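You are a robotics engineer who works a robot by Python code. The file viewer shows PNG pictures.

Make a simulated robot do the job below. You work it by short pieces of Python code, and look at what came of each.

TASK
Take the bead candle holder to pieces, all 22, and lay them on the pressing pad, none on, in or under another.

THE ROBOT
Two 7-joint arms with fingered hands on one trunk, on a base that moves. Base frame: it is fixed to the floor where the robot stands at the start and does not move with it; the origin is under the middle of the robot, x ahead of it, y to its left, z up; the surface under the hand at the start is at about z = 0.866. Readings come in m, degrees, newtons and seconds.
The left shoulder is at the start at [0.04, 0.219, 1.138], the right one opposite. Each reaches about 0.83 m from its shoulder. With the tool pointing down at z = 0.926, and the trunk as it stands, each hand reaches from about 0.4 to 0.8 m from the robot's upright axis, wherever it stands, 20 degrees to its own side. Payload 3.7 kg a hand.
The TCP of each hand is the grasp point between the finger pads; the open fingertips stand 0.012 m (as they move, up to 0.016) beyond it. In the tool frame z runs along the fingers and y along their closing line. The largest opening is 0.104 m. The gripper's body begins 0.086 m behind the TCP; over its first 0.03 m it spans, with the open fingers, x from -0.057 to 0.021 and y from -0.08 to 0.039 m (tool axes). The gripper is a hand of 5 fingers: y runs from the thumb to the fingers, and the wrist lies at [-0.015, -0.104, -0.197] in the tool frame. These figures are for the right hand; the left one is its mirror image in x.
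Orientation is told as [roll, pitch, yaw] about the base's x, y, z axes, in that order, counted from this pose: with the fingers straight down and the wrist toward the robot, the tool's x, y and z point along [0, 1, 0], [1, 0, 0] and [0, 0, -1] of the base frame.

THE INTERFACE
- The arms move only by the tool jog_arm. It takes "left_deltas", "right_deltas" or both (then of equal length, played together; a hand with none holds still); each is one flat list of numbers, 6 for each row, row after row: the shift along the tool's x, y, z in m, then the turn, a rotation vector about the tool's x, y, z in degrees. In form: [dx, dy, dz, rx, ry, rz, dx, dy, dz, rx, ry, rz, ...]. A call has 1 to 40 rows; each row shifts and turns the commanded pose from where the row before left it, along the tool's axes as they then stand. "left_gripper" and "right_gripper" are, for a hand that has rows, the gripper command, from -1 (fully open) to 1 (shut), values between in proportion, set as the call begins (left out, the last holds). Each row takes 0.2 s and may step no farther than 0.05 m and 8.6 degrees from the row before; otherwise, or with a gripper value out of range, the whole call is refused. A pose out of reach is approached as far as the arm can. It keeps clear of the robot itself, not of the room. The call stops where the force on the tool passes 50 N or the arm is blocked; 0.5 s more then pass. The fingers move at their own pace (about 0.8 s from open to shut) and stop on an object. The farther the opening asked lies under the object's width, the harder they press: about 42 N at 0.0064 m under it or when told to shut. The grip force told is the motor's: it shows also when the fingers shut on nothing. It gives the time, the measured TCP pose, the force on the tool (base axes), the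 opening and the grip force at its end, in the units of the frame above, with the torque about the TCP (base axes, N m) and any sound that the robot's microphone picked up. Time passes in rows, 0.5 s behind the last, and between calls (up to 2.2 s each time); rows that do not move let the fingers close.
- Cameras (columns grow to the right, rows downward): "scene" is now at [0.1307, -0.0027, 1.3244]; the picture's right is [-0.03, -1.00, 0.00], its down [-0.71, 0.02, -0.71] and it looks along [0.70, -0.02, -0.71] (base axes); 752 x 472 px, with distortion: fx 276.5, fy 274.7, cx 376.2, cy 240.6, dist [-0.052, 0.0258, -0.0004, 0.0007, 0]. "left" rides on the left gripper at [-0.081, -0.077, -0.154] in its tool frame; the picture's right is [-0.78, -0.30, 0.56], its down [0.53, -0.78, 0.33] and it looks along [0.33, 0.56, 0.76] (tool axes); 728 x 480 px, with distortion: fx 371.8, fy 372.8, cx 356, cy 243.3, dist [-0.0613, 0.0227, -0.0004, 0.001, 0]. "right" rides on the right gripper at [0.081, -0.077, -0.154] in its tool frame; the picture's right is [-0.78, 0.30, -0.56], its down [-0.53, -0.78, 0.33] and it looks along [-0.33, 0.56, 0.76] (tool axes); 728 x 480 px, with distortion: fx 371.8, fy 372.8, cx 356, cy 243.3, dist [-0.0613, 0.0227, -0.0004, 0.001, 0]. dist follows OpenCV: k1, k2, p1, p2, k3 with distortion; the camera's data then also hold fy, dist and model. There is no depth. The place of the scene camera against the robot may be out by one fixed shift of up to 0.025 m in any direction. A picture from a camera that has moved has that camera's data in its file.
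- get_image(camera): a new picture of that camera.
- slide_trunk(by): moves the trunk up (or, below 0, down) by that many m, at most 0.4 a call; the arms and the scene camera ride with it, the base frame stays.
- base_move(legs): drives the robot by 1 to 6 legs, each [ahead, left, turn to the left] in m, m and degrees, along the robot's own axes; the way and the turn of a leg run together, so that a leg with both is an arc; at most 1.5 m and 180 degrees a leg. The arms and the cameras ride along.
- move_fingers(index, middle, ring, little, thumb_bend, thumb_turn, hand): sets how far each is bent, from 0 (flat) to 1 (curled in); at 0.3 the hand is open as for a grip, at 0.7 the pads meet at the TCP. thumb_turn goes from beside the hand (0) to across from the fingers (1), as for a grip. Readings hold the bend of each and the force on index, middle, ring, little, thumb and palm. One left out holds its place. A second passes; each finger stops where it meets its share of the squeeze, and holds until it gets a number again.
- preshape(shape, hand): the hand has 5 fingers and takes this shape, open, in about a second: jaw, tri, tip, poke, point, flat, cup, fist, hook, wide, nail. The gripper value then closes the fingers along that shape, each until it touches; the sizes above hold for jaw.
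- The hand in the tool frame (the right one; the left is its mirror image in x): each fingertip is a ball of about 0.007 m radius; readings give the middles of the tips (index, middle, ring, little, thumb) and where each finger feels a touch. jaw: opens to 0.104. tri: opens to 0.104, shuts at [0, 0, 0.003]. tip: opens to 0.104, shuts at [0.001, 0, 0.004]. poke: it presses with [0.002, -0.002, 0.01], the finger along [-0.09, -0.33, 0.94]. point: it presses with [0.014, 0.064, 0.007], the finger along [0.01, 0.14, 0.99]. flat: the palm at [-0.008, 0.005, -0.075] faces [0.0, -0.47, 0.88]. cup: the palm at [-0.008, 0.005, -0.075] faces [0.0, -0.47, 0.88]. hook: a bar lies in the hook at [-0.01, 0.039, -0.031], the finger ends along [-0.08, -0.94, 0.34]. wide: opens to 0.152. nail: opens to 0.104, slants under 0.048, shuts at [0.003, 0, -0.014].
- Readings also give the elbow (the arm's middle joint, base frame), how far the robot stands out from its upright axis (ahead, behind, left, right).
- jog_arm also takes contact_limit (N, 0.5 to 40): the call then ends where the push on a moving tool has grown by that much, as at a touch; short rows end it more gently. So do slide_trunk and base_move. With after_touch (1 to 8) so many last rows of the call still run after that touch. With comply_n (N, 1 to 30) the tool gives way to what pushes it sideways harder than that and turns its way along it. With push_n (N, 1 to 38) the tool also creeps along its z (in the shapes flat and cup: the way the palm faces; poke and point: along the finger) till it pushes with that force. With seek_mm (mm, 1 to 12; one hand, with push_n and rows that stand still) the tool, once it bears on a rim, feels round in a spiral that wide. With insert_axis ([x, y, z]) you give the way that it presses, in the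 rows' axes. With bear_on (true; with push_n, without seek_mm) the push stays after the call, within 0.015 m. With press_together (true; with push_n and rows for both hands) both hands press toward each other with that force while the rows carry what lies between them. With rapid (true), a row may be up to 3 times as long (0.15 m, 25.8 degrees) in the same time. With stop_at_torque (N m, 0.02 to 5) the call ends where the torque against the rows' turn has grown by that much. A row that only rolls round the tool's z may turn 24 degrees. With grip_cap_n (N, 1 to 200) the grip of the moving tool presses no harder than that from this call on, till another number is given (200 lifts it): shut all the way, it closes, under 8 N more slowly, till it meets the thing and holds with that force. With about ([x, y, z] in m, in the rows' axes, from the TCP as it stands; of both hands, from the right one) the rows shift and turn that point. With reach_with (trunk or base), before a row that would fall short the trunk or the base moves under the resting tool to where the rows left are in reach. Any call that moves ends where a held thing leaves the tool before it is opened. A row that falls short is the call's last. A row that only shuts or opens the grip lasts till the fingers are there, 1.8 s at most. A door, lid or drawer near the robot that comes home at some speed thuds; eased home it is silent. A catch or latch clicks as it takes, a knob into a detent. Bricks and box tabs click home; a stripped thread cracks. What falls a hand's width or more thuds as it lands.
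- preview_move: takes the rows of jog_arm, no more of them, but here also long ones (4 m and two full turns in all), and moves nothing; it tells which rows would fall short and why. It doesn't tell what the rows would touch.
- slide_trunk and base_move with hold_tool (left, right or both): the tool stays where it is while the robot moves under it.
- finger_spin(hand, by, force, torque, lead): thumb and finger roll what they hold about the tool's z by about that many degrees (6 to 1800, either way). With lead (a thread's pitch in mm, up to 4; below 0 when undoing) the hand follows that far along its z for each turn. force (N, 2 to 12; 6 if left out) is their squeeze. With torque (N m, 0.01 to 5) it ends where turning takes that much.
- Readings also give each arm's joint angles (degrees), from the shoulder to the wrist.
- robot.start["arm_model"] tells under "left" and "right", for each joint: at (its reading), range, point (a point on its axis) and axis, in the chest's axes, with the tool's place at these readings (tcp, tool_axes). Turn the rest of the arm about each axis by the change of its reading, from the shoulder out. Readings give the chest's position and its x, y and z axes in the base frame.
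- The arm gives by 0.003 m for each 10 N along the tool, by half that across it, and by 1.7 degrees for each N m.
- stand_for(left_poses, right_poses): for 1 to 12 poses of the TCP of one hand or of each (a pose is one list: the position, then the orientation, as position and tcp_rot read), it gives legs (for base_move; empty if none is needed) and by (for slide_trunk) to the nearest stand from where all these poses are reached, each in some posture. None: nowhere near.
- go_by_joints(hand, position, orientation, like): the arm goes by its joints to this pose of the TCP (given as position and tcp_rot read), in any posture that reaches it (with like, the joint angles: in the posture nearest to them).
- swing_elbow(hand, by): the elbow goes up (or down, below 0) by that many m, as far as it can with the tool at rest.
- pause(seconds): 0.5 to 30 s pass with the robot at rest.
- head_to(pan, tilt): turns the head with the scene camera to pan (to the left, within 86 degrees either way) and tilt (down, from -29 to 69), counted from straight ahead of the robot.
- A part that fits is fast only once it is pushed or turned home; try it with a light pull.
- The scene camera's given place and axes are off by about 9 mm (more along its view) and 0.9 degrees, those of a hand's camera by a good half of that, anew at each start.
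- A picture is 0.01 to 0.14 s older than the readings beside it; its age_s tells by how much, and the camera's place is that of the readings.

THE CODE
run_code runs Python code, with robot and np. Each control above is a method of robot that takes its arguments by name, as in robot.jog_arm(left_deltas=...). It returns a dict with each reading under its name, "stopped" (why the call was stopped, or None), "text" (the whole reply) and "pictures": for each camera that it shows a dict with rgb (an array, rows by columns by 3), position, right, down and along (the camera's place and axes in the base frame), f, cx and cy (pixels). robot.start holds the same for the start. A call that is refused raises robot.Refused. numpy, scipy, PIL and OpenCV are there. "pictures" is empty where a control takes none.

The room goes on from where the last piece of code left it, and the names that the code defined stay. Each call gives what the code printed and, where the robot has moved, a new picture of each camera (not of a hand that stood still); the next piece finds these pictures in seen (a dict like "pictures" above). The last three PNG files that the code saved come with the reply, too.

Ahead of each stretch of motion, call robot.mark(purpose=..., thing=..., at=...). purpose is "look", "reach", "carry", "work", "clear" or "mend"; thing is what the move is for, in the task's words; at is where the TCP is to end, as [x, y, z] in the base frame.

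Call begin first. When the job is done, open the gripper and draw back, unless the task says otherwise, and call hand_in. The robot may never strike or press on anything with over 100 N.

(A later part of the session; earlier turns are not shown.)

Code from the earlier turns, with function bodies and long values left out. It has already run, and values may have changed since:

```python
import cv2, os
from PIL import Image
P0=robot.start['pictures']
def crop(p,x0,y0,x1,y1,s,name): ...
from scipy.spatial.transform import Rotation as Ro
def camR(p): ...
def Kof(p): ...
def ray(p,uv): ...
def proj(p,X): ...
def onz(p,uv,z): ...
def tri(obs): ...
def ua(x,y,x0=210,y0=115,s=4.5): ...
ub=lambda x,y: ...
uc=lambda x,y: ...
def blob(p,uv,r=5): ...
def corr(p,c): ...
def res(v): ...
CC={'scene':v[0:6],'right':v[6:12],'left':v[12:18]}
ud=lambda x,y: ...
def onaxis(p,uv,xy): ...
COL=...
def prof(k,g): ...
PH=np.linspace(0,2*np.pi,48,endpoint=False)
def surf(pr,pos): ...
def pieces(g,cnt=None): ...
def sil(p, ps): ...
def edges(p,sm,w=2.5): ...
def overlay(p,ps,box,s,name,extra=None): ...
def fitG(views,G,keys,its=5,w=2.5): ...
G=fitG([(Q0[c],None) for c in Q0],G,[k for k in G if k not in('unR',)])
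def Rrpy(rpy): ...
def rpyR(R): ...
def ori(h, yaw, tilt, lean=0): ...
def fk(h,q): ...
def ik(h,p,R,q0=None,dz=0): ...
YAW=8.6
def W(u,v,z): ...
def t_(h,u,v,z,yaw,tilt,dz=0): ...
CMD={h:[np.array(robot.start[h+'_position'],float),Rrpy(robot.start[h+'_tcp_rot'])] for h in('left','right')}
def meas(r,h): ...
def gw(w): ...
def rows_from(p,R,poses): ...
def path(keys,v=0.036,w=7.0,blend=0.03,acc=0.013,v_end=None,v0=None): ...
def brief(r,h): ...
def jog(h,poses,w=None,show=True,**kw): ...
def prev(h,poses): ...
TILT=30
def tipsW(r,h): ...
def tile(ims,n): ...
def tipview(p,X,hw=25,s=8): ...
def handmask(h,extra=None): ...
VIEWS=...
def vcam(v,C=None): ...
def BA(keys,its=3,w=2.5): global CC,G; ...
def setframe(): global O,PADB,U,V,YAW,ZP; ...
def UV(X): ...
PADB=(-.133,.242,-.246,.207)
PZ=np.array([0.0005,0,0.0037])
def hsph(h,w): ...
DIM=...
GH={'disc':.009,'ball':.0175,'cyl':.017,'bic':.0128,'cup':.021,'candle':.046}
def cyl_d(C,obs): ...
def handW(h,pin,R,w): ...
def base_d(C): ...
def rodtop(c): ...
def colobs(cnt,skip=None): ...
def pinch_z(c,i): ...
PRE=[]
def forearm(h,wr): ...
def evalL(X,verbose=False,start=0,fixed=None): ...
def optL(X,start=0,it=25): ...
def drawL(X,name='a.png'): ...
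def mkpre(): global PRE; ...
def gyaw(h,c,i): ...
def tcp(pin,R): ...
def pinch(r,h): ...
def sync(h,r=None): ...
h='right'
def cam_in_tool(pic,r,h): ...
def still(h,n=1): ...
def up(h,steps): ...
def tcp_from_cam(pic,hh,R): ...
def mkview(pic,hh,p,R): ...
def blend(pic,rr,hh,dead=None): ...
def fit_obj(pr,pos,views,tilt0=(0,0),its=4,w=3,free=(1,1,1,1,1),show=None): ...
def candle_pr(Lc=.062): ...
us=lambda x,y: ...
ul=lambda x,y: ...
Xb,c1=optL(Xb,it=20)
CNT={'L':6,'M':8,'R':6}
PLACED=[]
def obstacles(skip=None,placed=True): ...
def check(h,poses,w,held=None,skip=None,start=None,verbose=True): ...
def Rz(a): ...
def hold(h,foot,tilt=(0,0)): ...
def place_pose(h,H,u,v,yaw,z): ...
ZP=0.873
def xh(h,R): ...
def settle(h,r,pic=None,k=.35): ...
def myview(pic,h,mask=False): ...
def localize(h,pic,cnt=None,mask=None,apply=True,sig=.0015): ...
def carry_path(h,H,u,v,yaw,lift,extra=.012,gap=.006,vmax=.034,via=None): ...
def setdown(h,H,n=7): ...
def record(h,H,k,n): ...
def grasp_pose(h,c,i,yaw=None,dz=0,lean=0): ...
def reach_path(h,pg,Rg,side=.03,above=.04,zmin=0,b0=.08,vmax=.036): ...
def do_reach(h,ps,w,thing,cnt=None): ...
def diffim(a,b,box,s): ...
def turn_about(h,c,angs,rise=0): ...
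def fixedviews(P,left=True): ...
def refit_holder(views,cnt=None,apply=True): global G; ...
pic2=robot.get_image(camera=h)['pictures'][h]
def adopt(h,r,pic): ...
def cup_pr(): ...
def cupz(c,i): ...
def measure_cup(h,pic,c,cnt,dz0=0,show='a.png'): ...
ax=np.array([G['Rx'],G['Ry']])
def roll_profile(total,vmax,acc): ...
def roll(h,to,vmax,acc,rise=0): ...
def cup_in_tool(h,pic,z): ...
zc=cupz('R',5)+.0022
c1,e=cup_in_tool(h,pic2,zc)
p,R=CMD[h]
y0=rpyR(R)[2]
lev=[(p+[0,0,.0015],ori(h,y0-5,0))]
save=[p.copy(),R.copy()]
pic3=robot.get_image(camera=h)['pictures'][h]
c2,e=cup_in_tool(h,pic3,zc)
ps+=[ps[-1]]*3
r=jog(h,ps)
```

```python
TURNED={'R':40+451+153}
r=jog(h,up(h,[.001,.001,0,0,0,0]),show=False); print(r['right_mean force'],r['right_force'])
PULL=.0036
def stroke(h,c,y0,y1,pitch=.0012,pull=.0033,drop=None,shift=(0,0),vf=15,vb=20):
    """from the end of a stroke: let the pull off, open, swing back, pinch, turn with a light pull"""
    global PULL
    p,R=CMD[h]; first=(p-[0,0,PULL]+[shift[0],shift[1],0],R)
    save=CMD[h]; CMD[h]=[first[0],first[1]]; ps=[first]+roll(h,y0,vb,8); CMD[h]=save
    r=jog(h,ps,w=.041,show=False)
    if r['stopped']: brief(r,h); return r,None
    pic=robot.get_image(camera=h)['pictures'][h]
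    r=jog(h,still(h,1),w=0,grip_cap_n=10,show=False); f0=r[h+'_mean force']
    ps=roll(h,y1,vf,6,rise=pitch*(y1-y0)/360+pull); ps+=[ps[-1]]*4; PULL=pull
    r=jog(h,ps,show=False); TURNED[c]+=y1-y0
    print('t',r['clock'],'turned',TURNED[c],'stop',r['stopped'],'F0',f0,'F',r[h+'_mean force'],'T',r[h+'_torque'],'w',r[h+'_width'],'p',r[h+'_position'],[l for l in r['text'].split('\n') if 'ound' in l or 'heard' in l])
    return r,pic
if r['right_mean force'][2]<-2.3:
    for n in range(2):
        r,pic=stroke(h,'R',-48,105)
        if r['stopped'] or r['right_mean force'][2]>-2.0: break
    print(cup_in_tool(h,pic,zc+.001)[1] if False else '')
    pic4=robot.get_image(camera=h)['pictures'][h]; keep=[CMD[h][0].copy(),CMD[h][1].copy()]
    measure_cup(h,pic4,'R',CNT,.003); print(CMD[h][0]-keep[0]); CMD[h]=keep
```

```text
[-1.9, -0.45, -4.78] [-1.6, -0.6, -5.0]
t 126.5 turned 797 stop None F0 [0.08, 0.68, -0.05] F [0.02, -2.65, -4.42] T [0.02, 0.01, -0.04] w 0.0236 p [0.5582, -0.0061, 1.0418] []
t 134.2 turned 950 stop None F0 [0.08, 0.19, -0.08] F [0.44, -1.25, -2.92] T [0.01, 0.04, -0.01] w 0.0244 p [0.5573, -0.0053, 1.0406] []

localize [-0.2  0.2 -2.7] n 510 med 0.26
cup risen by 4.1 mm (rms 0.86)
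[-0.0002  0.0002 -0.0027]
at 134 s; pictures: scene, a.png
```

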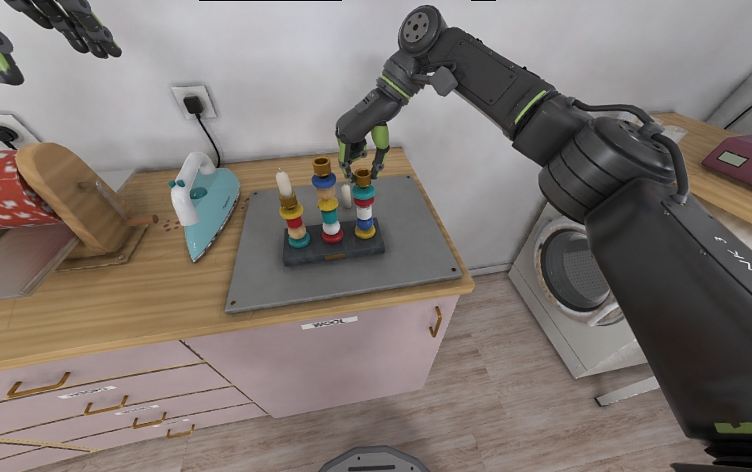

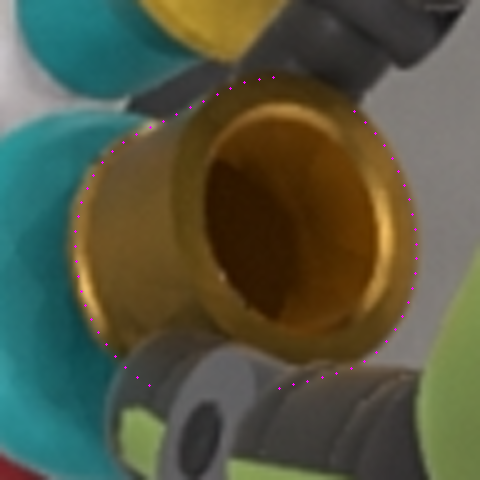

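```python
PITCH=.00125
def stroke(h,c,y0,y1,pull=.0036,vf=15,vb=20):
    global PULL,SHIFT
    p,R=CMD[h]; zt=cupz(c,COL[c].index('cup'))+.0007+PITCH*TURNED[c]/360+GH['cup']+PZ[2]
    first=(np.r_[p[:2]+SHIFT,zt],R); SHIFT=np.zeros(2)
    save=CMD[h]; CMD[h]=[first[0],first[1]]; ps=[first]+roll(h,y0,vb,8); CMD[h]=save
    r=jog(h,ps,w=.041,show=False)
    if r['stopped']: brief(r,h); return r,None
    pic=robot.get_image(camera=h)['pictures'][h]
    m=(meas(r,h)[0]+tcp_from_cam(pic,h,CMD[h][1]))/2; ez=m[2]-CMD[h][0][2]; CMD[h][0][2]+=.6*ez
    cc,e=cup_in_tool(h,pic,zt-GH['cup']-PZ[2]); cc[:2]-=CB[h]
    r=jog(h,still(h,1),w=0,grip_cap_n=10,show=False); f0=r[h+'_mean force']
    ps=roll(h,y1,vf,6,rise=PITCH*(y1-y0)/360+pull); ps+=[ps[-1]]*3
    r=jog(h,ps,show=False); TURNED[c]+=y1-y0
    print('t',r['clock'],'turned',TURNED[c],'stop',r['stopped'],'ez %.1f'%(ez*1000),'cup xy',np.round(cc[:2]*1000,1),'F0',f0,'F',r[h+'_mean force'],'Tz',r[h+'_torque'][2],'w',r[h+'_width'],'p',r[h+'_position'],[l for l in r['text'].split('\n') if 'ound' in l or 'heard' in l])
    return r,pic
SHIFT=np.zeros(2); CB={'right':np.array([.0004,.0006]),'left':np.zeros(2)}
CMD[h][0][2]-=.0015
for n in range(4):
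    r,pic=stroke(h,'R',-48,105)
    if r['stopped'] or r['right_mean force'][2]>-2.2: break
pic4=robot.get_image(camera=h)['pictures'][h]; keep=[CMD[h][0].copy(),CMD[h][1].copy()]
measure_cup(h,pic4,'R',CNT,.0007+PITCH*TURNED['R']/360); print(CMD[h][0]-keep[0]); CMD[h]=keep
```

```text
t 142.4 turned 1103 stop None ez 0.9 cup xy [-0.1  0.2] F0 [0.1, 0.2, 0.01] F [-0.03, -0.3, -1.01] Tz -0.01 w 0.0259 p [0.5568, -0.0041, 1.0466] []
localize [-0.2  1.3  0.2] n 508 med 0.26
cup risen by 3.4 mm (rms 1.27)
[-0.0002  0.0013  0.0002]
at 142 s; pictures: scene, right, a.png
```

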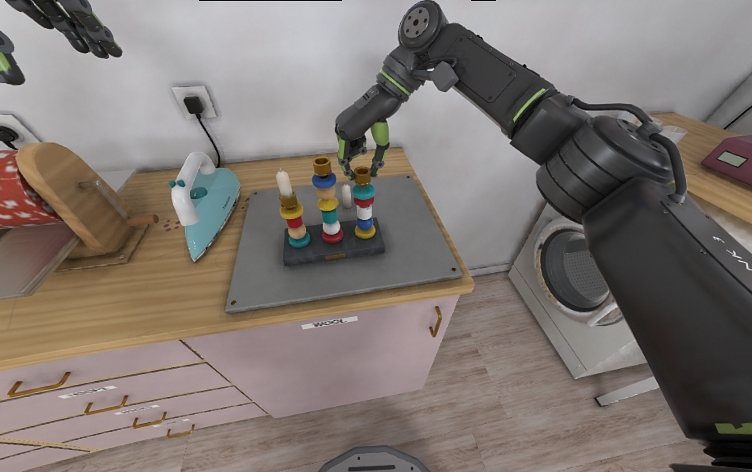

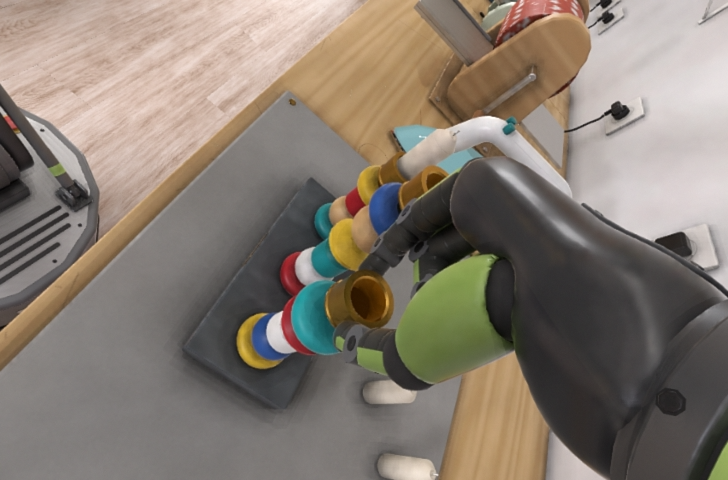

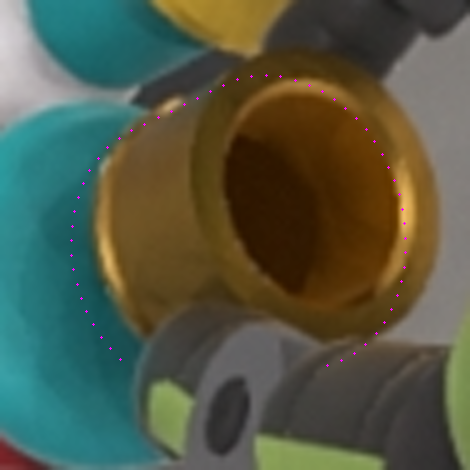

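```python
robot.mark(purpose='carry',thing='right cup',at=list(CMD[h][0]+[0,0,.018]))
r=jog(h,up(h,[.003,.005,.005,.005]),contact_limit=3)
PI={c:robot.get_image(camera=c)['pictures'][c] for c in('right','scene','left')}
settle(h,r,PI['right'])
Image.fromarray(tile([overlay(PI['scene'],None,(330,135,400,215),10,None),overlay(PI['left'],None,(638,20,728,130),7,None)],2)).save('a.png')
```

```text
t 143.6 stop None | p [ 0.5573 -0.0055  1.0637] rot [0.0, -0.5, 105.1] dcmd [-2.1 -0.3 -0.2] [0.48 0.13 0.1 ] 
   F [-0.4, 0.5, -1.3] T [-0.01, 0.03, 0.01] w 0.0259 gf 9.6 ff [8.6, 0.1, 0.1, 0.0, 8.5, 0.1] 
   tips [0.0008 0.0198 0.0037] [ 0.0008 -0.0197  0.0029] q [97.5, 8.5, -74.1, 43.0, 117.5, -92.2, -64.6]
   >> right_touch: [[0.0003, 0.0154, 0.0031], -, -, -, [0.0013, -0.0147, 0.0029]]
   >> right joints allow a turn about the tool's z of: [190.0, -10.0]
pose err [-2.3 -0.4 -0.3]
at 144 s; pictures: scene, right, a.png
```

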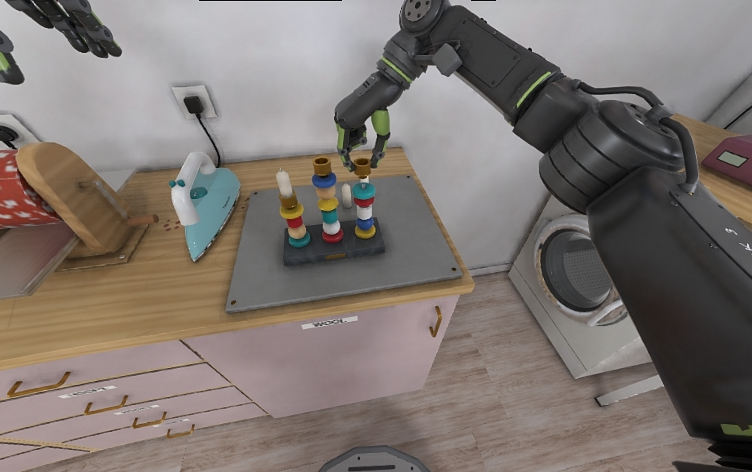

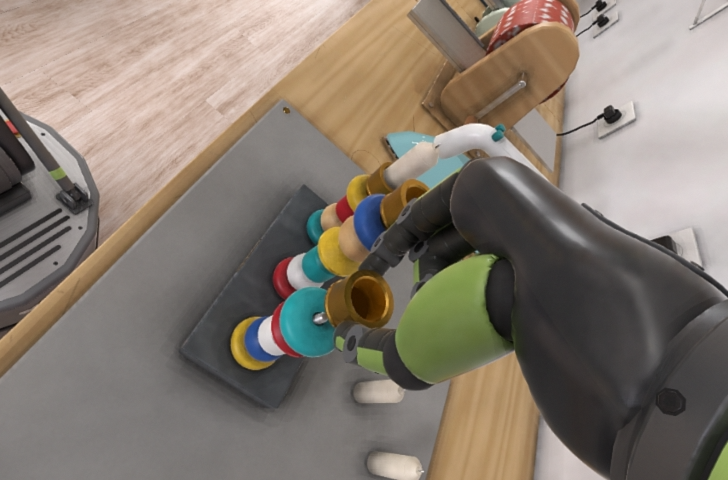

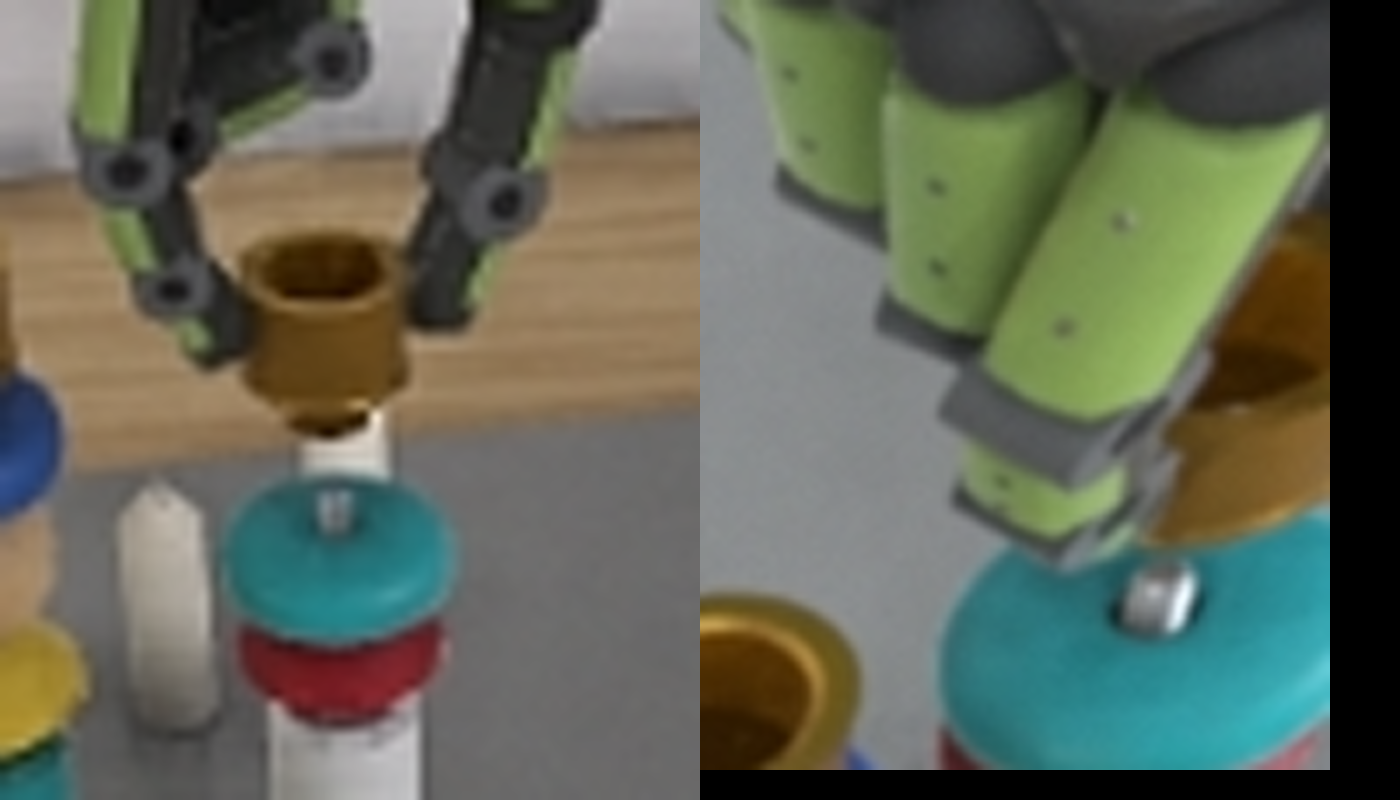

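```python
CNT['R']=5
def rodtop(c): return cupz(c,COL[c].index('cup'))+.007
def sceneview(P): return corr(corr(P['scene'],CC['scene']),VIEWS[0]['d'])
localize(h,PI['right'],mask=np.pad(np.ones((80,80),bool),((260,140),(320,328))))
v=myview(PI['right'],h); m=np.zeros((480,728),np.uint8); cv2.fillPoly(m,[np.array([(362,268),(385,235),(420,235),(420,330),(400,400),(330,400),(330,320),(385,323),(402,300),(395,280)],np.int32)],1); v['mask']=m>0
sv=sceneview(PI); print(PI['scene']['position'],P0['scene']['position'])
full=np.r_[[[.008,0],[.008,.009]],cup_pr()]
foot0=CMD[h][0]+[0,0,-PZ[2]-GH['cup']]
x,e=fit_obj(cup_pr(),foot0,[v,sv],show='a.png',w=3); print(x[:3]-foot0,np.degrees(x[3:]),e)
# rim ellipses give the lean
def rim_tilt(v,ctr):
    out=[]
    for rad in(.0153,):
        def ring(x): return (np.c_[rad*np.cos(PH),rad*np.sin(PH),0*PH])@Ro.from_rotvec([x[3],x[4],0]).as_matrix().T+x[:3]
    return out
TILTS=[0 if k=='cup' else 30 for (_,_,k,*_) in PRE]
import inspect
def evalL(X,verbose=False,start=0,fixed=None):
    cost=0; placed=[]
    for n,(h,c,k,w,Cg,obs,gy) in enumerate(PRE):
        u,v,yw=X[n]; R_,H=DIM[k]; P=W(u,v,ZP)
        me=(P[0],P[1],R_,ZP,ZP+H)
        if n>=start:
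            R=ori(h,yw,TILTS[n]); pin=P+[0,0,GH[k]]; C=handW(h,pin,R,w)
            wr=pin+R@(np.array([-.015 if h=='right' else .015,-.104,-.197])-PZ); FA,D=forearm(h,wr)
            d1=min(cyl_d(C,obs).min()-.01,cyl_d(FA,obs).min()-.015); d2=base_d(C).min()
            d3=dg=gap=.1
            if placed:
                pl=np.array(placed); tall=np.where(pl[:,4]-ZP>.05,.008,np.where(pl[:,4]-ZP>.03,.005,0))
                d3=(cyl_d(C,pl)-tall).min(); dg=(cyl_d(Cg,pl)-tall).min(); gap=(np.linalg.norm(pl[:,:2]-P[:2],axis=1)-pl[:,2]-R_).min()
            ex={'ball':.03,'candle':.03,'cup':.015,'bic':.008}.get(k,0)
            eg=min(u-PADB[0]-ex,PADB[1]-u,v-PADB[2]-ex,PADB[3]-v-ex*.4)-R_
            gb=np.linalg.norm(np.maximum(np.abs([u,v])-[.047,.105],0))-R_ if (abs(u)>.047 or abs(v)>.105) else -R_-min(.047-abs(u),.105-abs(v))
            f=lambda d,t:(max(0,t-d)/.01)**2
            yr=(yw-YAW)*(1 if h=='left' else -1)
            cost+=f(d1,.022)+f(d2,.015)+f(d3,.018)+f(dg,.02)+f(gap,.025)+2*f(eg,.018)+2*f(gb,.02)+2*f(.582-D,0)+f(D-.35,0)+.25*((yw-gy)/45)**2+(max(0,yr-70)/8)**2+(max(0,-yr-45)/8)**2+2*np.hypot(u,v)
            if verbose: print(n,h,c,k,'uv %.3f %.3f yaw %.0f'%(u,v,yw),'col %.3f base %.3f placed %.3f grasp %.3f gap %.3f edge %.3f gb %.3f D %.3f'%(d1,d2,d3,dg,gap,eg,gb,D))
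        placed.append(me)
    return cost
mkpre()
Xc=Xb.copy(); Xc[0,:2]=UV(PLACED[0]['xy']); Xc[1,:2]=UV(PLACED[1]['xy'])
Xc[2:10]=[(-.085,-.125,40),(-.085,-.195,30),(.172,-.152,-14),(.17,-.21,-20),(.10,-.2,-10),(.035,-.21,-10),(.08,-.135,5),(-.02,-.165,-20)]
Xc[11]=(.16,.09,10); Xc[12]=(.205,.155,20); Xc[14]=(.10,.09,0)
Xc,c1=optL(Xc,start=2,it=25); print(c1); evalL(Xc,True,2); drawL(Xc,'b.png')
```

```text
localize [ 0.8  1.  -0. ] n 488 med 0.26
[ 0.1316 -0.002   1.3196] [ 0.1307 -0.0027  1.3244]
[-0.0012  0.0013 -0.001 ] [-0.0385  1.4488] 0.904741141682355
left M bic 0.022
left M cyl 0.019
left M ball 0.014
left M disc 0.009
15.21494468786784
2 right R cup uv -0.087 -0.106 yaw 45 col 0.020 base 0.009 placed 0.156 grasp 0.117 gap 0.201 edge 0.016 gb 0.025 D 0.385
3 right M cup uv -0.083 -0.198 yaw 24 col 0.084 base 0.074 placed 0.060 grasp 0.145 gap 0.061 edge 0.018 gb 0.084 D 0.367
4 right R disc uv 0.163 -0.147 yaw -12 col 0.066 base 0.065 placed 0.030 grasp 0.096 gap 0.018 edge 0.057 gb 0.101 D 0.576
5 right M disc uv 0.180 -0.209 yaw -24 col 0.105 base 0.113 placed 0.015 grasp 0.121 gap 0.020 edge 0.015 gb 0.147 D 0.583
6 right R bic uv 0.100 -0.193 yaw -13 col 0.072 base 0.068 placed 0.017 grasp 0.084 gap 0.035 edge 0.025 gb 0.082 D 0.514
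7 right R cyl uv 0.041 -0.211 yaw -17 col 0.088 base 0.086 placed 0.018 grasp 0.066 gap 0.027 edge 0.020 gb 0.091 D 0.453
8 right R ball uv 0.079 -0.132 yaw 4 col 0.032 base 0.017 placed 0.001 grasp 0.038 gap 0.026 edge 0.066 gb 0.024 D 0.516
9 right R disc uv -0.012 -0.150 yaw -9 col 0.063 base 0.027 placed 0.016 grasp 0.023 gap 0.044 edge 0.073 gb 0.023 D 0.407
10 left L candle uv 0.210 0.028 yaw 16 col 0.022 base 0.115 placed 0.056 grasp 0.165 gap 0.086 edge 0.022 gb 0.152 D 0.582
11 left L cup uv 0.193 0.092 yaw 10 col 0.040 base 0.096 placed 0.033 grasp 0.144 gap 0.041 edge 0.034 gb 0.131 D 0.583
12 left L disc uv 0.202 0.154 yaw 19 col 0.120 base 0.107 placed 0.033 grasp 0.131 gap 0.025 edge 0.017 gb 0.141 D 0.567
13 left L cyl uv 0.143 0.174 yaw 33 col 0.087 base 0.071 placed 0.017 grasp 0.131 gap 0.026 edge 0.018 gb 0.103 D 0.487
14 left L ball uv 0.108 0.078 yaw -13 col 0.034 base 0.015 placed 0.017 grasp 0.111 gap 0.052 edge 0.099 gb 0.043 D 0.538
15 left L disc uv 0.082 0.168 yaw 52 col 0.045 base 0.025 placed 0.017 grasp 0.037 gap 0.024 edge 0.017 gb 0.050 D 0.421
16 left M ball uv 0.023 0.141 yaw -8 col 0.059 base 0.020 placed 0.016 grasp 0.126 gap 0.024 edge 0.036 gb 0.018 D 0.446
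17 left M bic uv -0.031 0.168 yaw 82 col 0.051 base 0.011 placed 0.033 grasp 0.103 gap 0.022 edge 0.016 gb 0.042 D 0.346
18 left M cyl uv -0.081 0.066 yaw 79 col 0.054 base 0.018 placed 0.052 grasp 0.093 gap 0.078 edge 0.037 gb 0.020 D 0.349
19 left M ball uv 0.122 0.006 yaw -15 col 0.030 base 0.029 placed 0.013 grasp 0.043 gap 0.023 edge 0.102 gb 0.057 D 0.562
20 left M disc uv -0.091 -0.018 yaw 77 col 0.059 base 0.023 placed 0.018 grasp 0.025 gap 0.047 edge 0.020 gb 0.022 D 0.398
at 144 s; pictures: a.png, b.png
```

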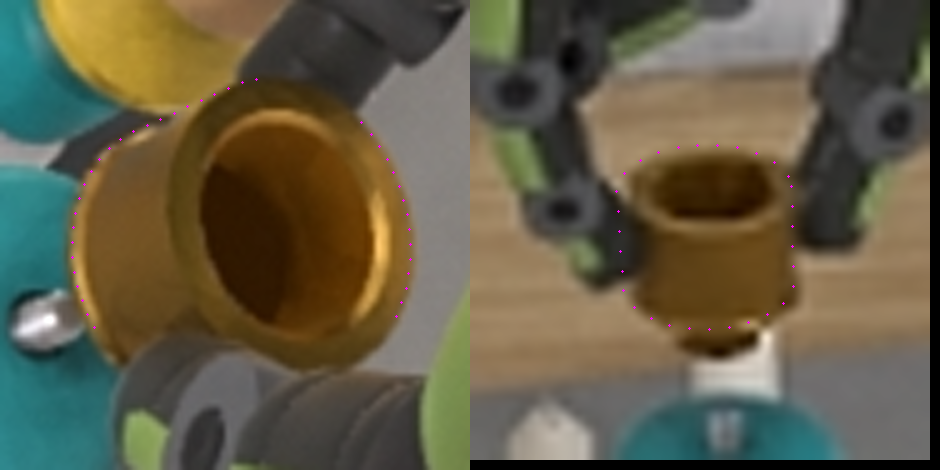

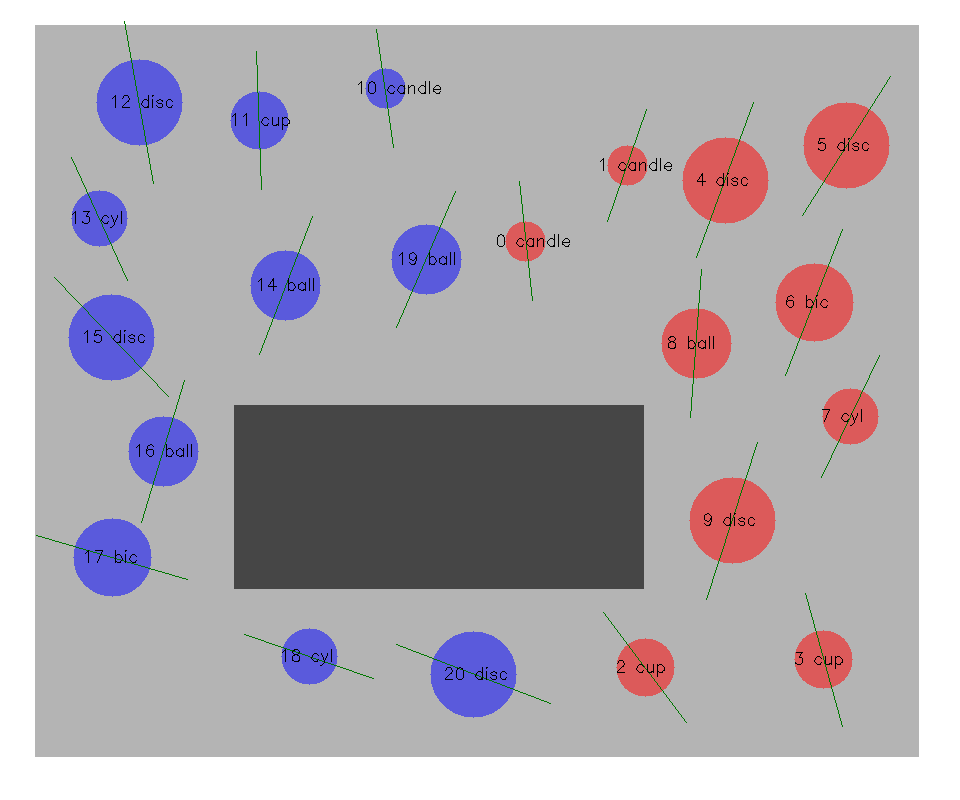

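```python
def place_pose(h,H,u,v,yaw,z):
    R=ori(h,yaw,H.get('tilt',TILT)); a=R@H['axis']; c=np.cross(a,[0,0,1]); R=Ro.from_rotvec(c).as_matrix()@R
    return W(u,v,z)-R@H['foot'],R
HELD=hold(h,foot0+[-.0005,.0005,-.001],x[3:]*.6); HELD['tilt']=0; print(HELD)
pp,Rp=place_pose(h,HELD,-.087,-.128,55,ZP+.007)
ps=path([CMD[h],(np.r_[pp[:2],CMD[h][0][2]-.01],Rp),(pp,Rp)],blend=.06,v=.032,acc=.009,w=8)
b=check(h,ps,.031,'cup'); pv=prev(h,ps)
if min(b)>.008 and 'every row' in pv['text']:
    robot.mark(purpose='carry',thing='right cup',at=list(pp-[0,0,.007]))
    r=jog(h,ps)
    if not r['stopped']: settle(h,r); r=setdown(h,HELD,9)
```

```text
{'foot': array([0.0004, 0.0006, 0.0257]), 'axis': array([-0.0148, -0.0035, -0.9999]), 'tilt': 0}
clearance hand 0.018@0 forearm 0.182@0 base 0.020@14 held 0.018@2 rows 15
15 rows: every row is in reach
right fingertips at the last pose, as now bent (base frame): [[0.489, -0.059, 0.902], [0.484, -0.083, 0.965], [0.496, -0.093, 0.971], [0.506, -0.1, 0.977], [0.467, -0.091, 0.903]]
t 147.0 stop None | p [ 0.4782 -0.0757  0.9053] rot [-0.8, 0.3, 55.4] dcmd [-2.8 -0.9 -0.4] [-0.05  0.09  0.4 ] 
   F [0.1, -0.4, -0.9] T [0.02, 0.04, 0.0] w 0.0259 gf 9.7 ff [8.4, 0.0, 0.0, 0.1, 8.5, 0.0] 
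   tips [0.0008 0.0198 0.0037] [ 0.0008 -0.0197  0.0029] q [86.0, 43.7, -90.0, 108.0, 78.8, -52.1, 11.4]
   >> right_touch: [[0.0, 0.0148, 0.0026], -, -, -, [0.0004, -0.0148, 0.0028]]
   >> right joints allow a turn about the tool's z of: [160.0, -170.0]
pose err [-2.8 -0.9 -0.4]
setdown: stopped in row 8  foot [ 0.4796 -0.0749  0.8707] F [0.3, 0.3, 0.4] w 0.026 []
at 149 s; pictures: scene, right
```

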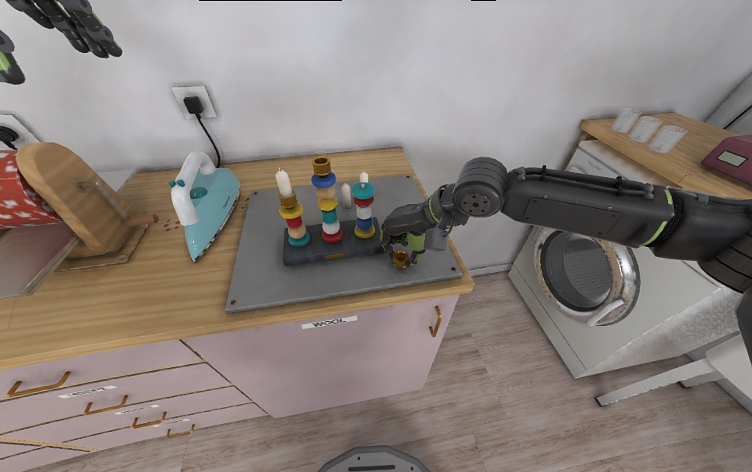

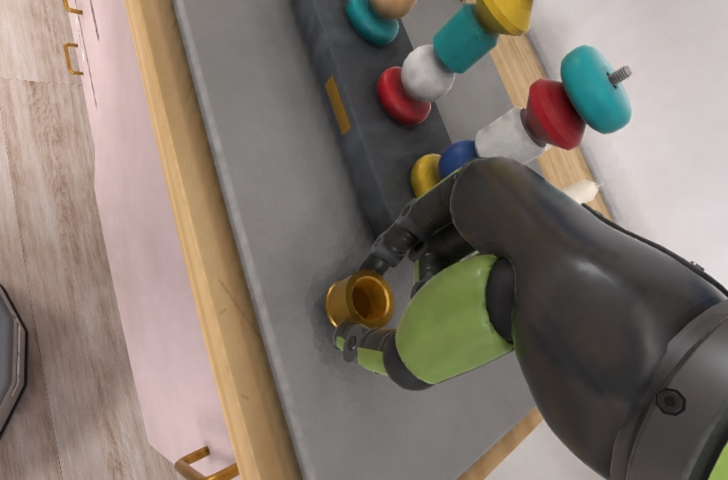

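```python
PJ=dict(seen); rJ=r
record(h,HELD,'cup','R cup')
adopt(h,r,PJ['right'])
localize(h,PJ['right'],apply=False)
overlay(myview(PJ['right'],h),pieces(G,CNT),(330,0,650,220),4,'a.png',[[G['Rx'],G['Ry'],rodtop('R')]])
ax=np.array([G['Mx'],G['My']]); q=np.array([100,-10,-90,60,65,-110,130.])
for yw in range(-100,141,15):
    R=ori(h,yw,0); pin=np.r_[ax,pinch_z('M',6)+.002]
    C=handW(h,pin,R,.04); q,e=ik(h,tcp(pin,R),R,np.array([96,19,-79,89,64,-83,57-(yw-12)*1.2]))
    print(yw,'%.3f'%cyl_d(C,obstacles('M')).min(),np.round(q),round(e,1))
```

```text
localize [ 1.6 -0.9 -0.8] n 404 med 0.45
-100 0.020 [ 115.  -23. -122.   31.  115. -115.  142.] 50.0
-85 0.018 [ 112.  -23. -111.   32.   98. -115.  129.] 30.3
-70 0.019 [ 109.  -23.  -98.   32.   79. -115.  115.] 8.8
-55 0.024 [ 106.  -17.  -89.   44.   68. -113.  107.] 0.0
-40 0.032 [ 106.  -10.  -88.   57.   68. -107.  100.] 0.0
-25 0.041 [ 105.   -4.  -86.   67.   66. -101.   91.] 0.0
-10 0.049 [104.   1. -84.  74.  65. -95.  80.] 0.0
5 0.056 [101.   5. -80.  78.  64. -88.  66.] 0.0
20 0.053 [ 98.   9. -76.  79.  67. -83.  50.] 0.0
35 0.045 [ 95.  10. -72.  78.  71. -78.  32.] 0.0
50 0.037 [ 92.  10. -68.  74.  78. -77.  13.] 0.0
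65 0.030 [ 91.   9. -63.  68.  85. -78.  -8.] 0.0
80 0.026 [ 90.   5. -60.  58.  91. -83. -28.] 0.0
95 0.024 [ 92.  -0. -57.  45.  95. -90. -48.] 0.0
110 0.025 [  96.  -10.  -53.   23.   96. -100.  -71.] 0.0
125 0.030 [ 101.  -16.  -52.    8.   95. -107.  -91.] 16.4
140 0.035 [ 101.  -17.  -63.    8.  104. -113. -103.] 35.9
at 149 s; pictures: a.png
```

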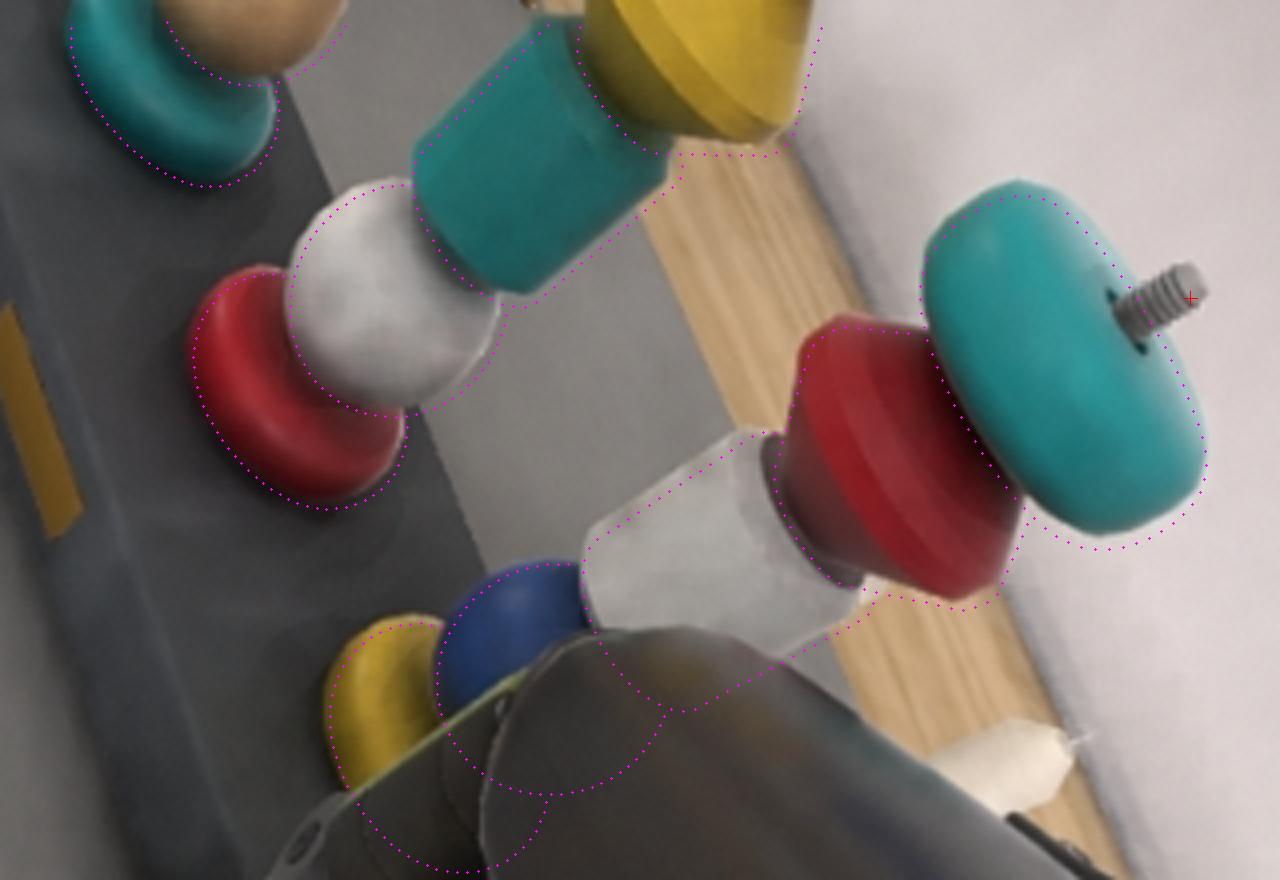

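```python
G['kb']=.0023
Rg=ori(h,-52,0); zt=cupz('M',6)+.0007+GH['cup']+PZ[2]
pg=np.array([G['Mx']-.0003,G['My']-.0006,zt]); p0,R_=CMD[h]
ps=still(h,1)+path([CMD[h],(np.r_[p0[:2],zt+.03],ori(h,25,0)),(pg+[0,0,.045],Rg),(pg,Rg)],blend=[.08,.03],v=.036,acc=.011,w=8.3,v0=.005)
b=check(h,ps,.044); b=check(h,ps[3:-3],.044,start=ps[2]); pv=prev(h,ps)
print([round(rpyR(R)[2]) for p,R in ps],[round(p[2],3) for p,R in ps])
```

```text
clearance hand 0.005@19 forearm 0.130@20 base 0.015@0 held 1.000@0 rows 21
clearance hand 0.014@0 forearm 0.158@14 base 0.026@0 held 1.000@0 rows 15
21 rows: every row is in reach
right fingertips at the last pose, as now bent (base frame): [[0.561, 0.049, 1.07], [0.539, 0.06, 1.133], [0.525, 0.051, 1.139], [0.516, 0.044, 1.145], [0.537, 0.079, 1.071]]
[55, 55, 52, 48, 43, 38, 33, 28, 21, 13, 5, -3, -11, -20, -28, -36, -44, -52, -52, -52, -52] [np.float64(0.897), np.float64(0.902), np.float64(0.918), np.float64(0.944), np.float64(0.979), np.float64(1.014), np.float64(1.047), np.float64(1.073), np.float64(1.092), np.float64(1.103), np.float64(1.106), np.float64(1.108), np.float64(1.11), np.float64(1.111), np.float64(1.113), np.float64(1.114), np.float64(1.116), np.float64(1.11), np.float64(1.092), np.float64(1.077), np.float64(1.072)]
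at 149 s; pictures: scene
```

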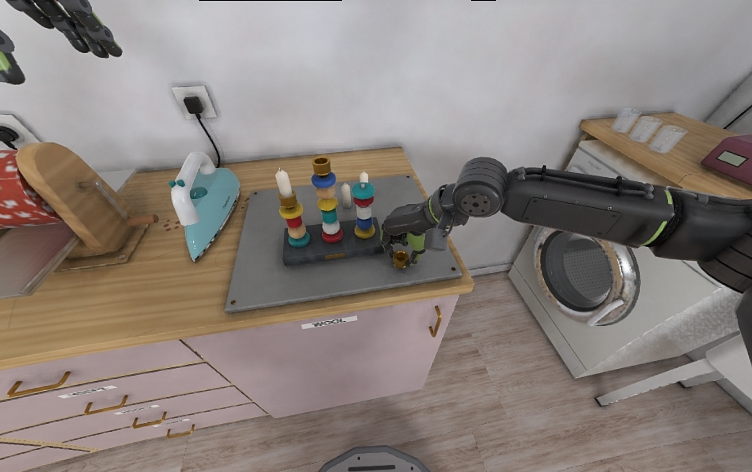

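```python
r,pic=do_reach(h,ps,.045,'middle cup')
cc,e=cup_in_tool(h,pic,cupz('M',6)+.0007); print(cc[:2]-CB[h],e)
```

```text
t 154.3 stop None | p [0.5486 0.0633 1.0741] rot [0.4, 0.0, -52.2] dcmd [ 0.  -1.   1.7] [ 0.25 -0.32 -0.2 ] 
   F [0.2, -0.1, 0.4] T [-0.02, 0.01, 0.0] w 0.0461 gf 0.0 ff [0.0, 0.0, 0.1, 0.0, 0.0, 0.0] 
   tips [-0.0004  0.0296  0.0035] [ 0.0005 -0.0304  0.0033] q [110.3, -14.7, -94.7, 48.8, 76.0, -109.5, 108.3]
   >> right joints allow a turn about the tool's z of: [10.0, -160.0]
pose err [ 0.6 -0.8  1. ]
localize [0.8 1.3 0.6] n 460 med 0.26
off target [1.  1.  0.9]
[-0.0004 -0.0008] 0.9190964649619203
at 154 s; pictures: scene, right, a.png
```

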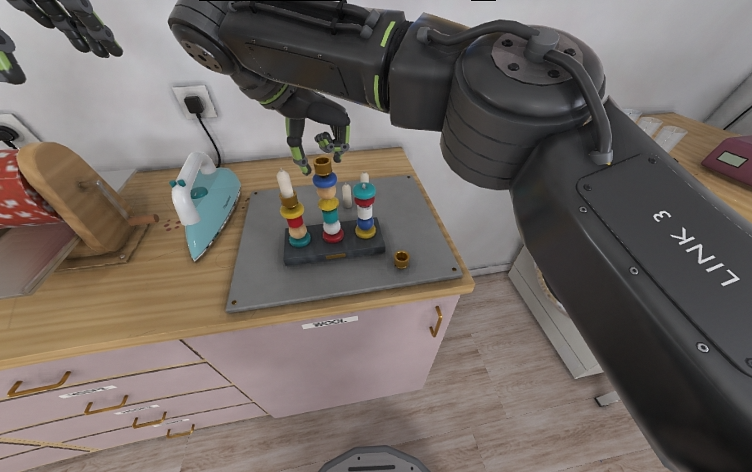

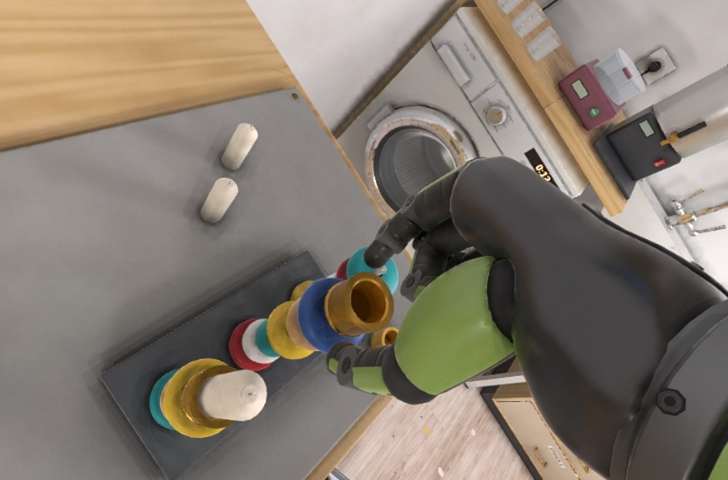

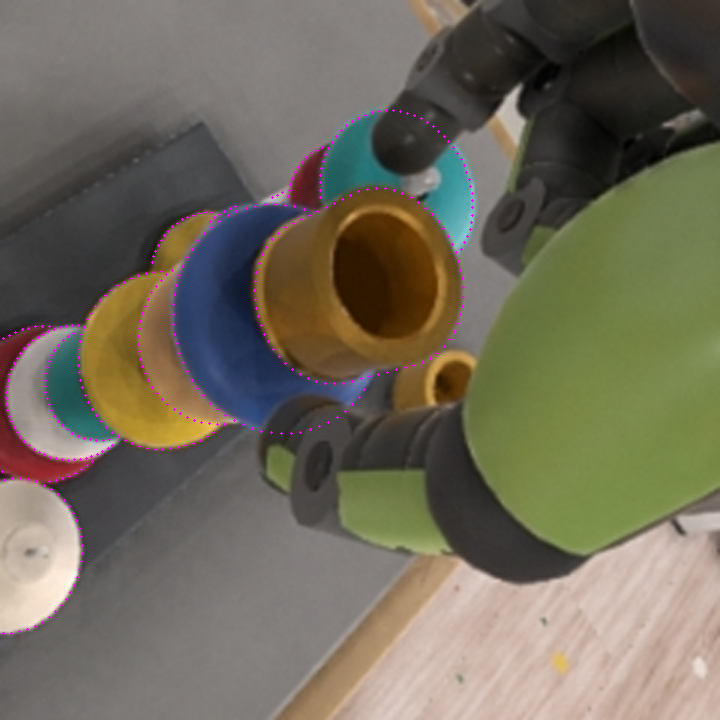

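```python
def first_stroke(h,c,y1,shift,pull=.0034):
    ps=[(CMD[h][0]+shift,CMD[h][1])]; ps+=ps*2
    r=jog(h,ps,w=0,grip_cap_n=10,show=False)
    ps=roll(h,y1,15,5,rise=PITCH*abs(y1-rpyR(CMD[h][1])[2])/360+pull); ps+=[ps[-1]]*3
    TURNED[c]=round(y1-rpyR(CMD[h][1])[2]); r=jog(h,ps); print(r[h+'_mean force']); return r
sh=CMD[h][1]@np.r_[cc[:2]-CB[h],0]; sh[2]=0
robot.mark(purpose='work',thing='middle cup',at=list(CMD[h][0]+[0,0,.005]))
r=first_stroke(h,'M',103,sh)
for n in range(3):
    if r['stopped'] or r[h+'_mean force'][2]>-2.0: break
    r,pic=stroke(h,'M',-52,103,pull=.0034)
pic4=robot.get_image(camera=h)['pictures'][h]; keep=[CMD[h][0].copy(),CMD[h][1].copy()]
measure_cup(h,pic4,'M',CNT,.0007+PITCH*TURNED['M']/360); CMD[h]=keep
```

```text
t 159.7 stop None | p [0.5481 0.0634 1.0769] rot [-0.3, -0.3, 102.6] dcmd [-0.6 -2.3 -0.4] [ 0.36 -0.23 -0.4 ] 
   F [-0.6, -0.1, -4.6] T [0.01, -0.02, -0.04] w 0.0259 gf 9.7 ff [8.3, 0.1, 0.0, 0.0, 8.5, 0.1] 
   tips [-0.0005  0.0193  0.0041] [ 0.0003 -0.0203  0.003 ] q [97.2, -0.4, -67.5, 39.7, 109.6, -90.4, -57.6]
   >> right_touch: [[0.0005, 0.0149, 0.0029], -, -, -, [-0.0011, -0.0151, 0.0017]]
   >> right joints allow a turn about the tool's z of: [160.0, -10.0]
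[-0.5, 0.41, -5.16]
t 167.4 turned 310 stop None ez 0.3 cup xy [ 0.2 -1. ] F0 [0.36, -0.35, 0.19] F [-1.69, 1.25, -6.56] Tz -0.05 w 0.0239 p [0.5477, 0.0647, 1.0752] []
t 175.1 turned 465 stop None ez 0.9 cup xy [ 0.8 -1.2] F0 [0.01, -0.46, 0.0] F [-0.17, 1.21, -6.78] Tz -0.02 w 0.0236 p [0.5474, 0.064, 1.0776] []
t 183.0 turned 620 stop None ez 0.3 cup xy [ 1.2 -0.8] F0 [-0.19, 0.34, 0.21] F [-1.91, -0.82, -6.72] Tz -0.03 w 0.0267 p [0.5488, 0.0645, 1.0778] []
localize [ 1.7 -1.  -2.4] n 567 med 0.50
cup risen by 2.3 mm (rms 0.68)
at 183 s; pictures: scene, right, a.png
```

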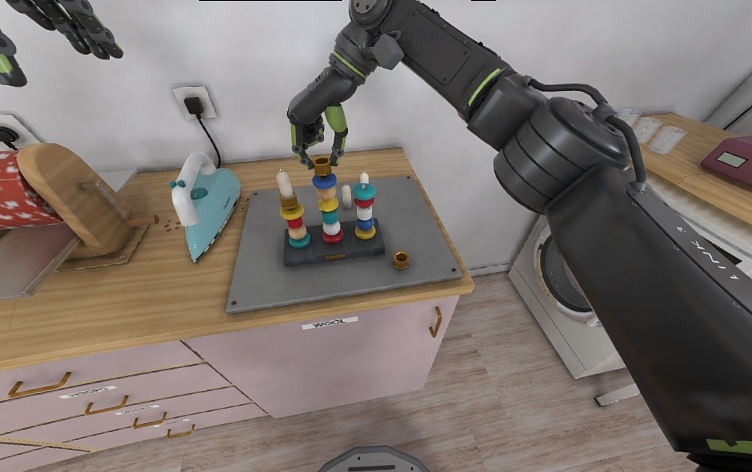

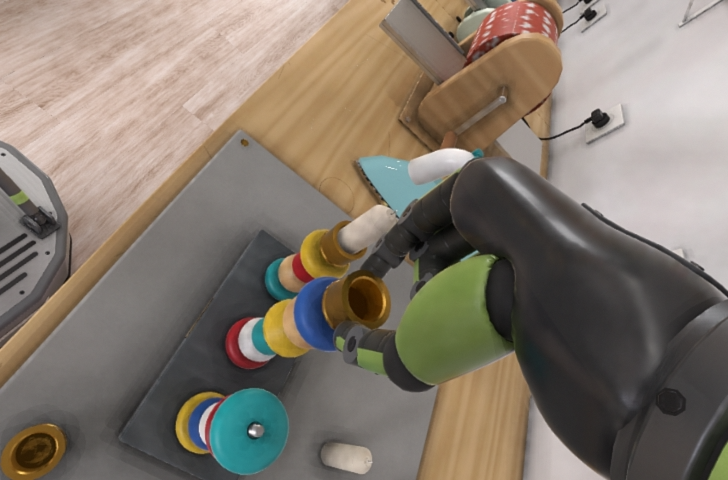

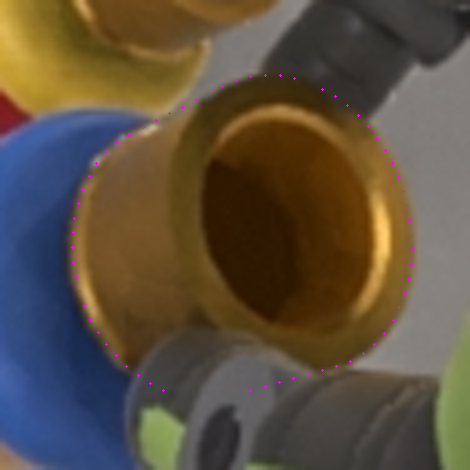

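```python
for n in range(5):
    r,pic=stroke(h,'M',-52,103,pull=.0028)
    if r['stopped'] or r[h+'_mean force'][2]>-2.0: break
```

```text
t 190.3 turned 775 stop None ez 1.3 cup xy [ 0.6 -0.3] F0 [0.26, -0.16, -0.17] F [-0.66, 0.18, -3.45] Tz -0.03 w 0.0253 p [0.5475, 0.0642, 1.0773] []
t 197.6 turned 930 stop None ez -0.3 cup xy [ 0.2 -1.1] F0 [0.04, -0.25, -0.02] F [-0.9, 1.81, -3.14] Tz -0.03 w 0.0238 p [0.5479, 0.0649, 1.0766] []
t 204.9 turned 1085 stop None ez 0.3 cup xy [ 0.7 -0.5] F0 [0.11, -0.09, -0.03] F [-0.11, 0.31, -4.52] Tz -0.04 w 0.0264 p [0.5474, 0.0644, 1.0788] []
t 212.6 turned 1240 stop None ez 0.7 cup xy [ 0.3 -0.6] F0 [-0.13, 0.0, 0.01] F [-0.13, 0.33, -0.42] Tz 0.04 w 0.026 p [0.5484, 0.0653, 1.0794] []
at 213 s; pictures: scene
```

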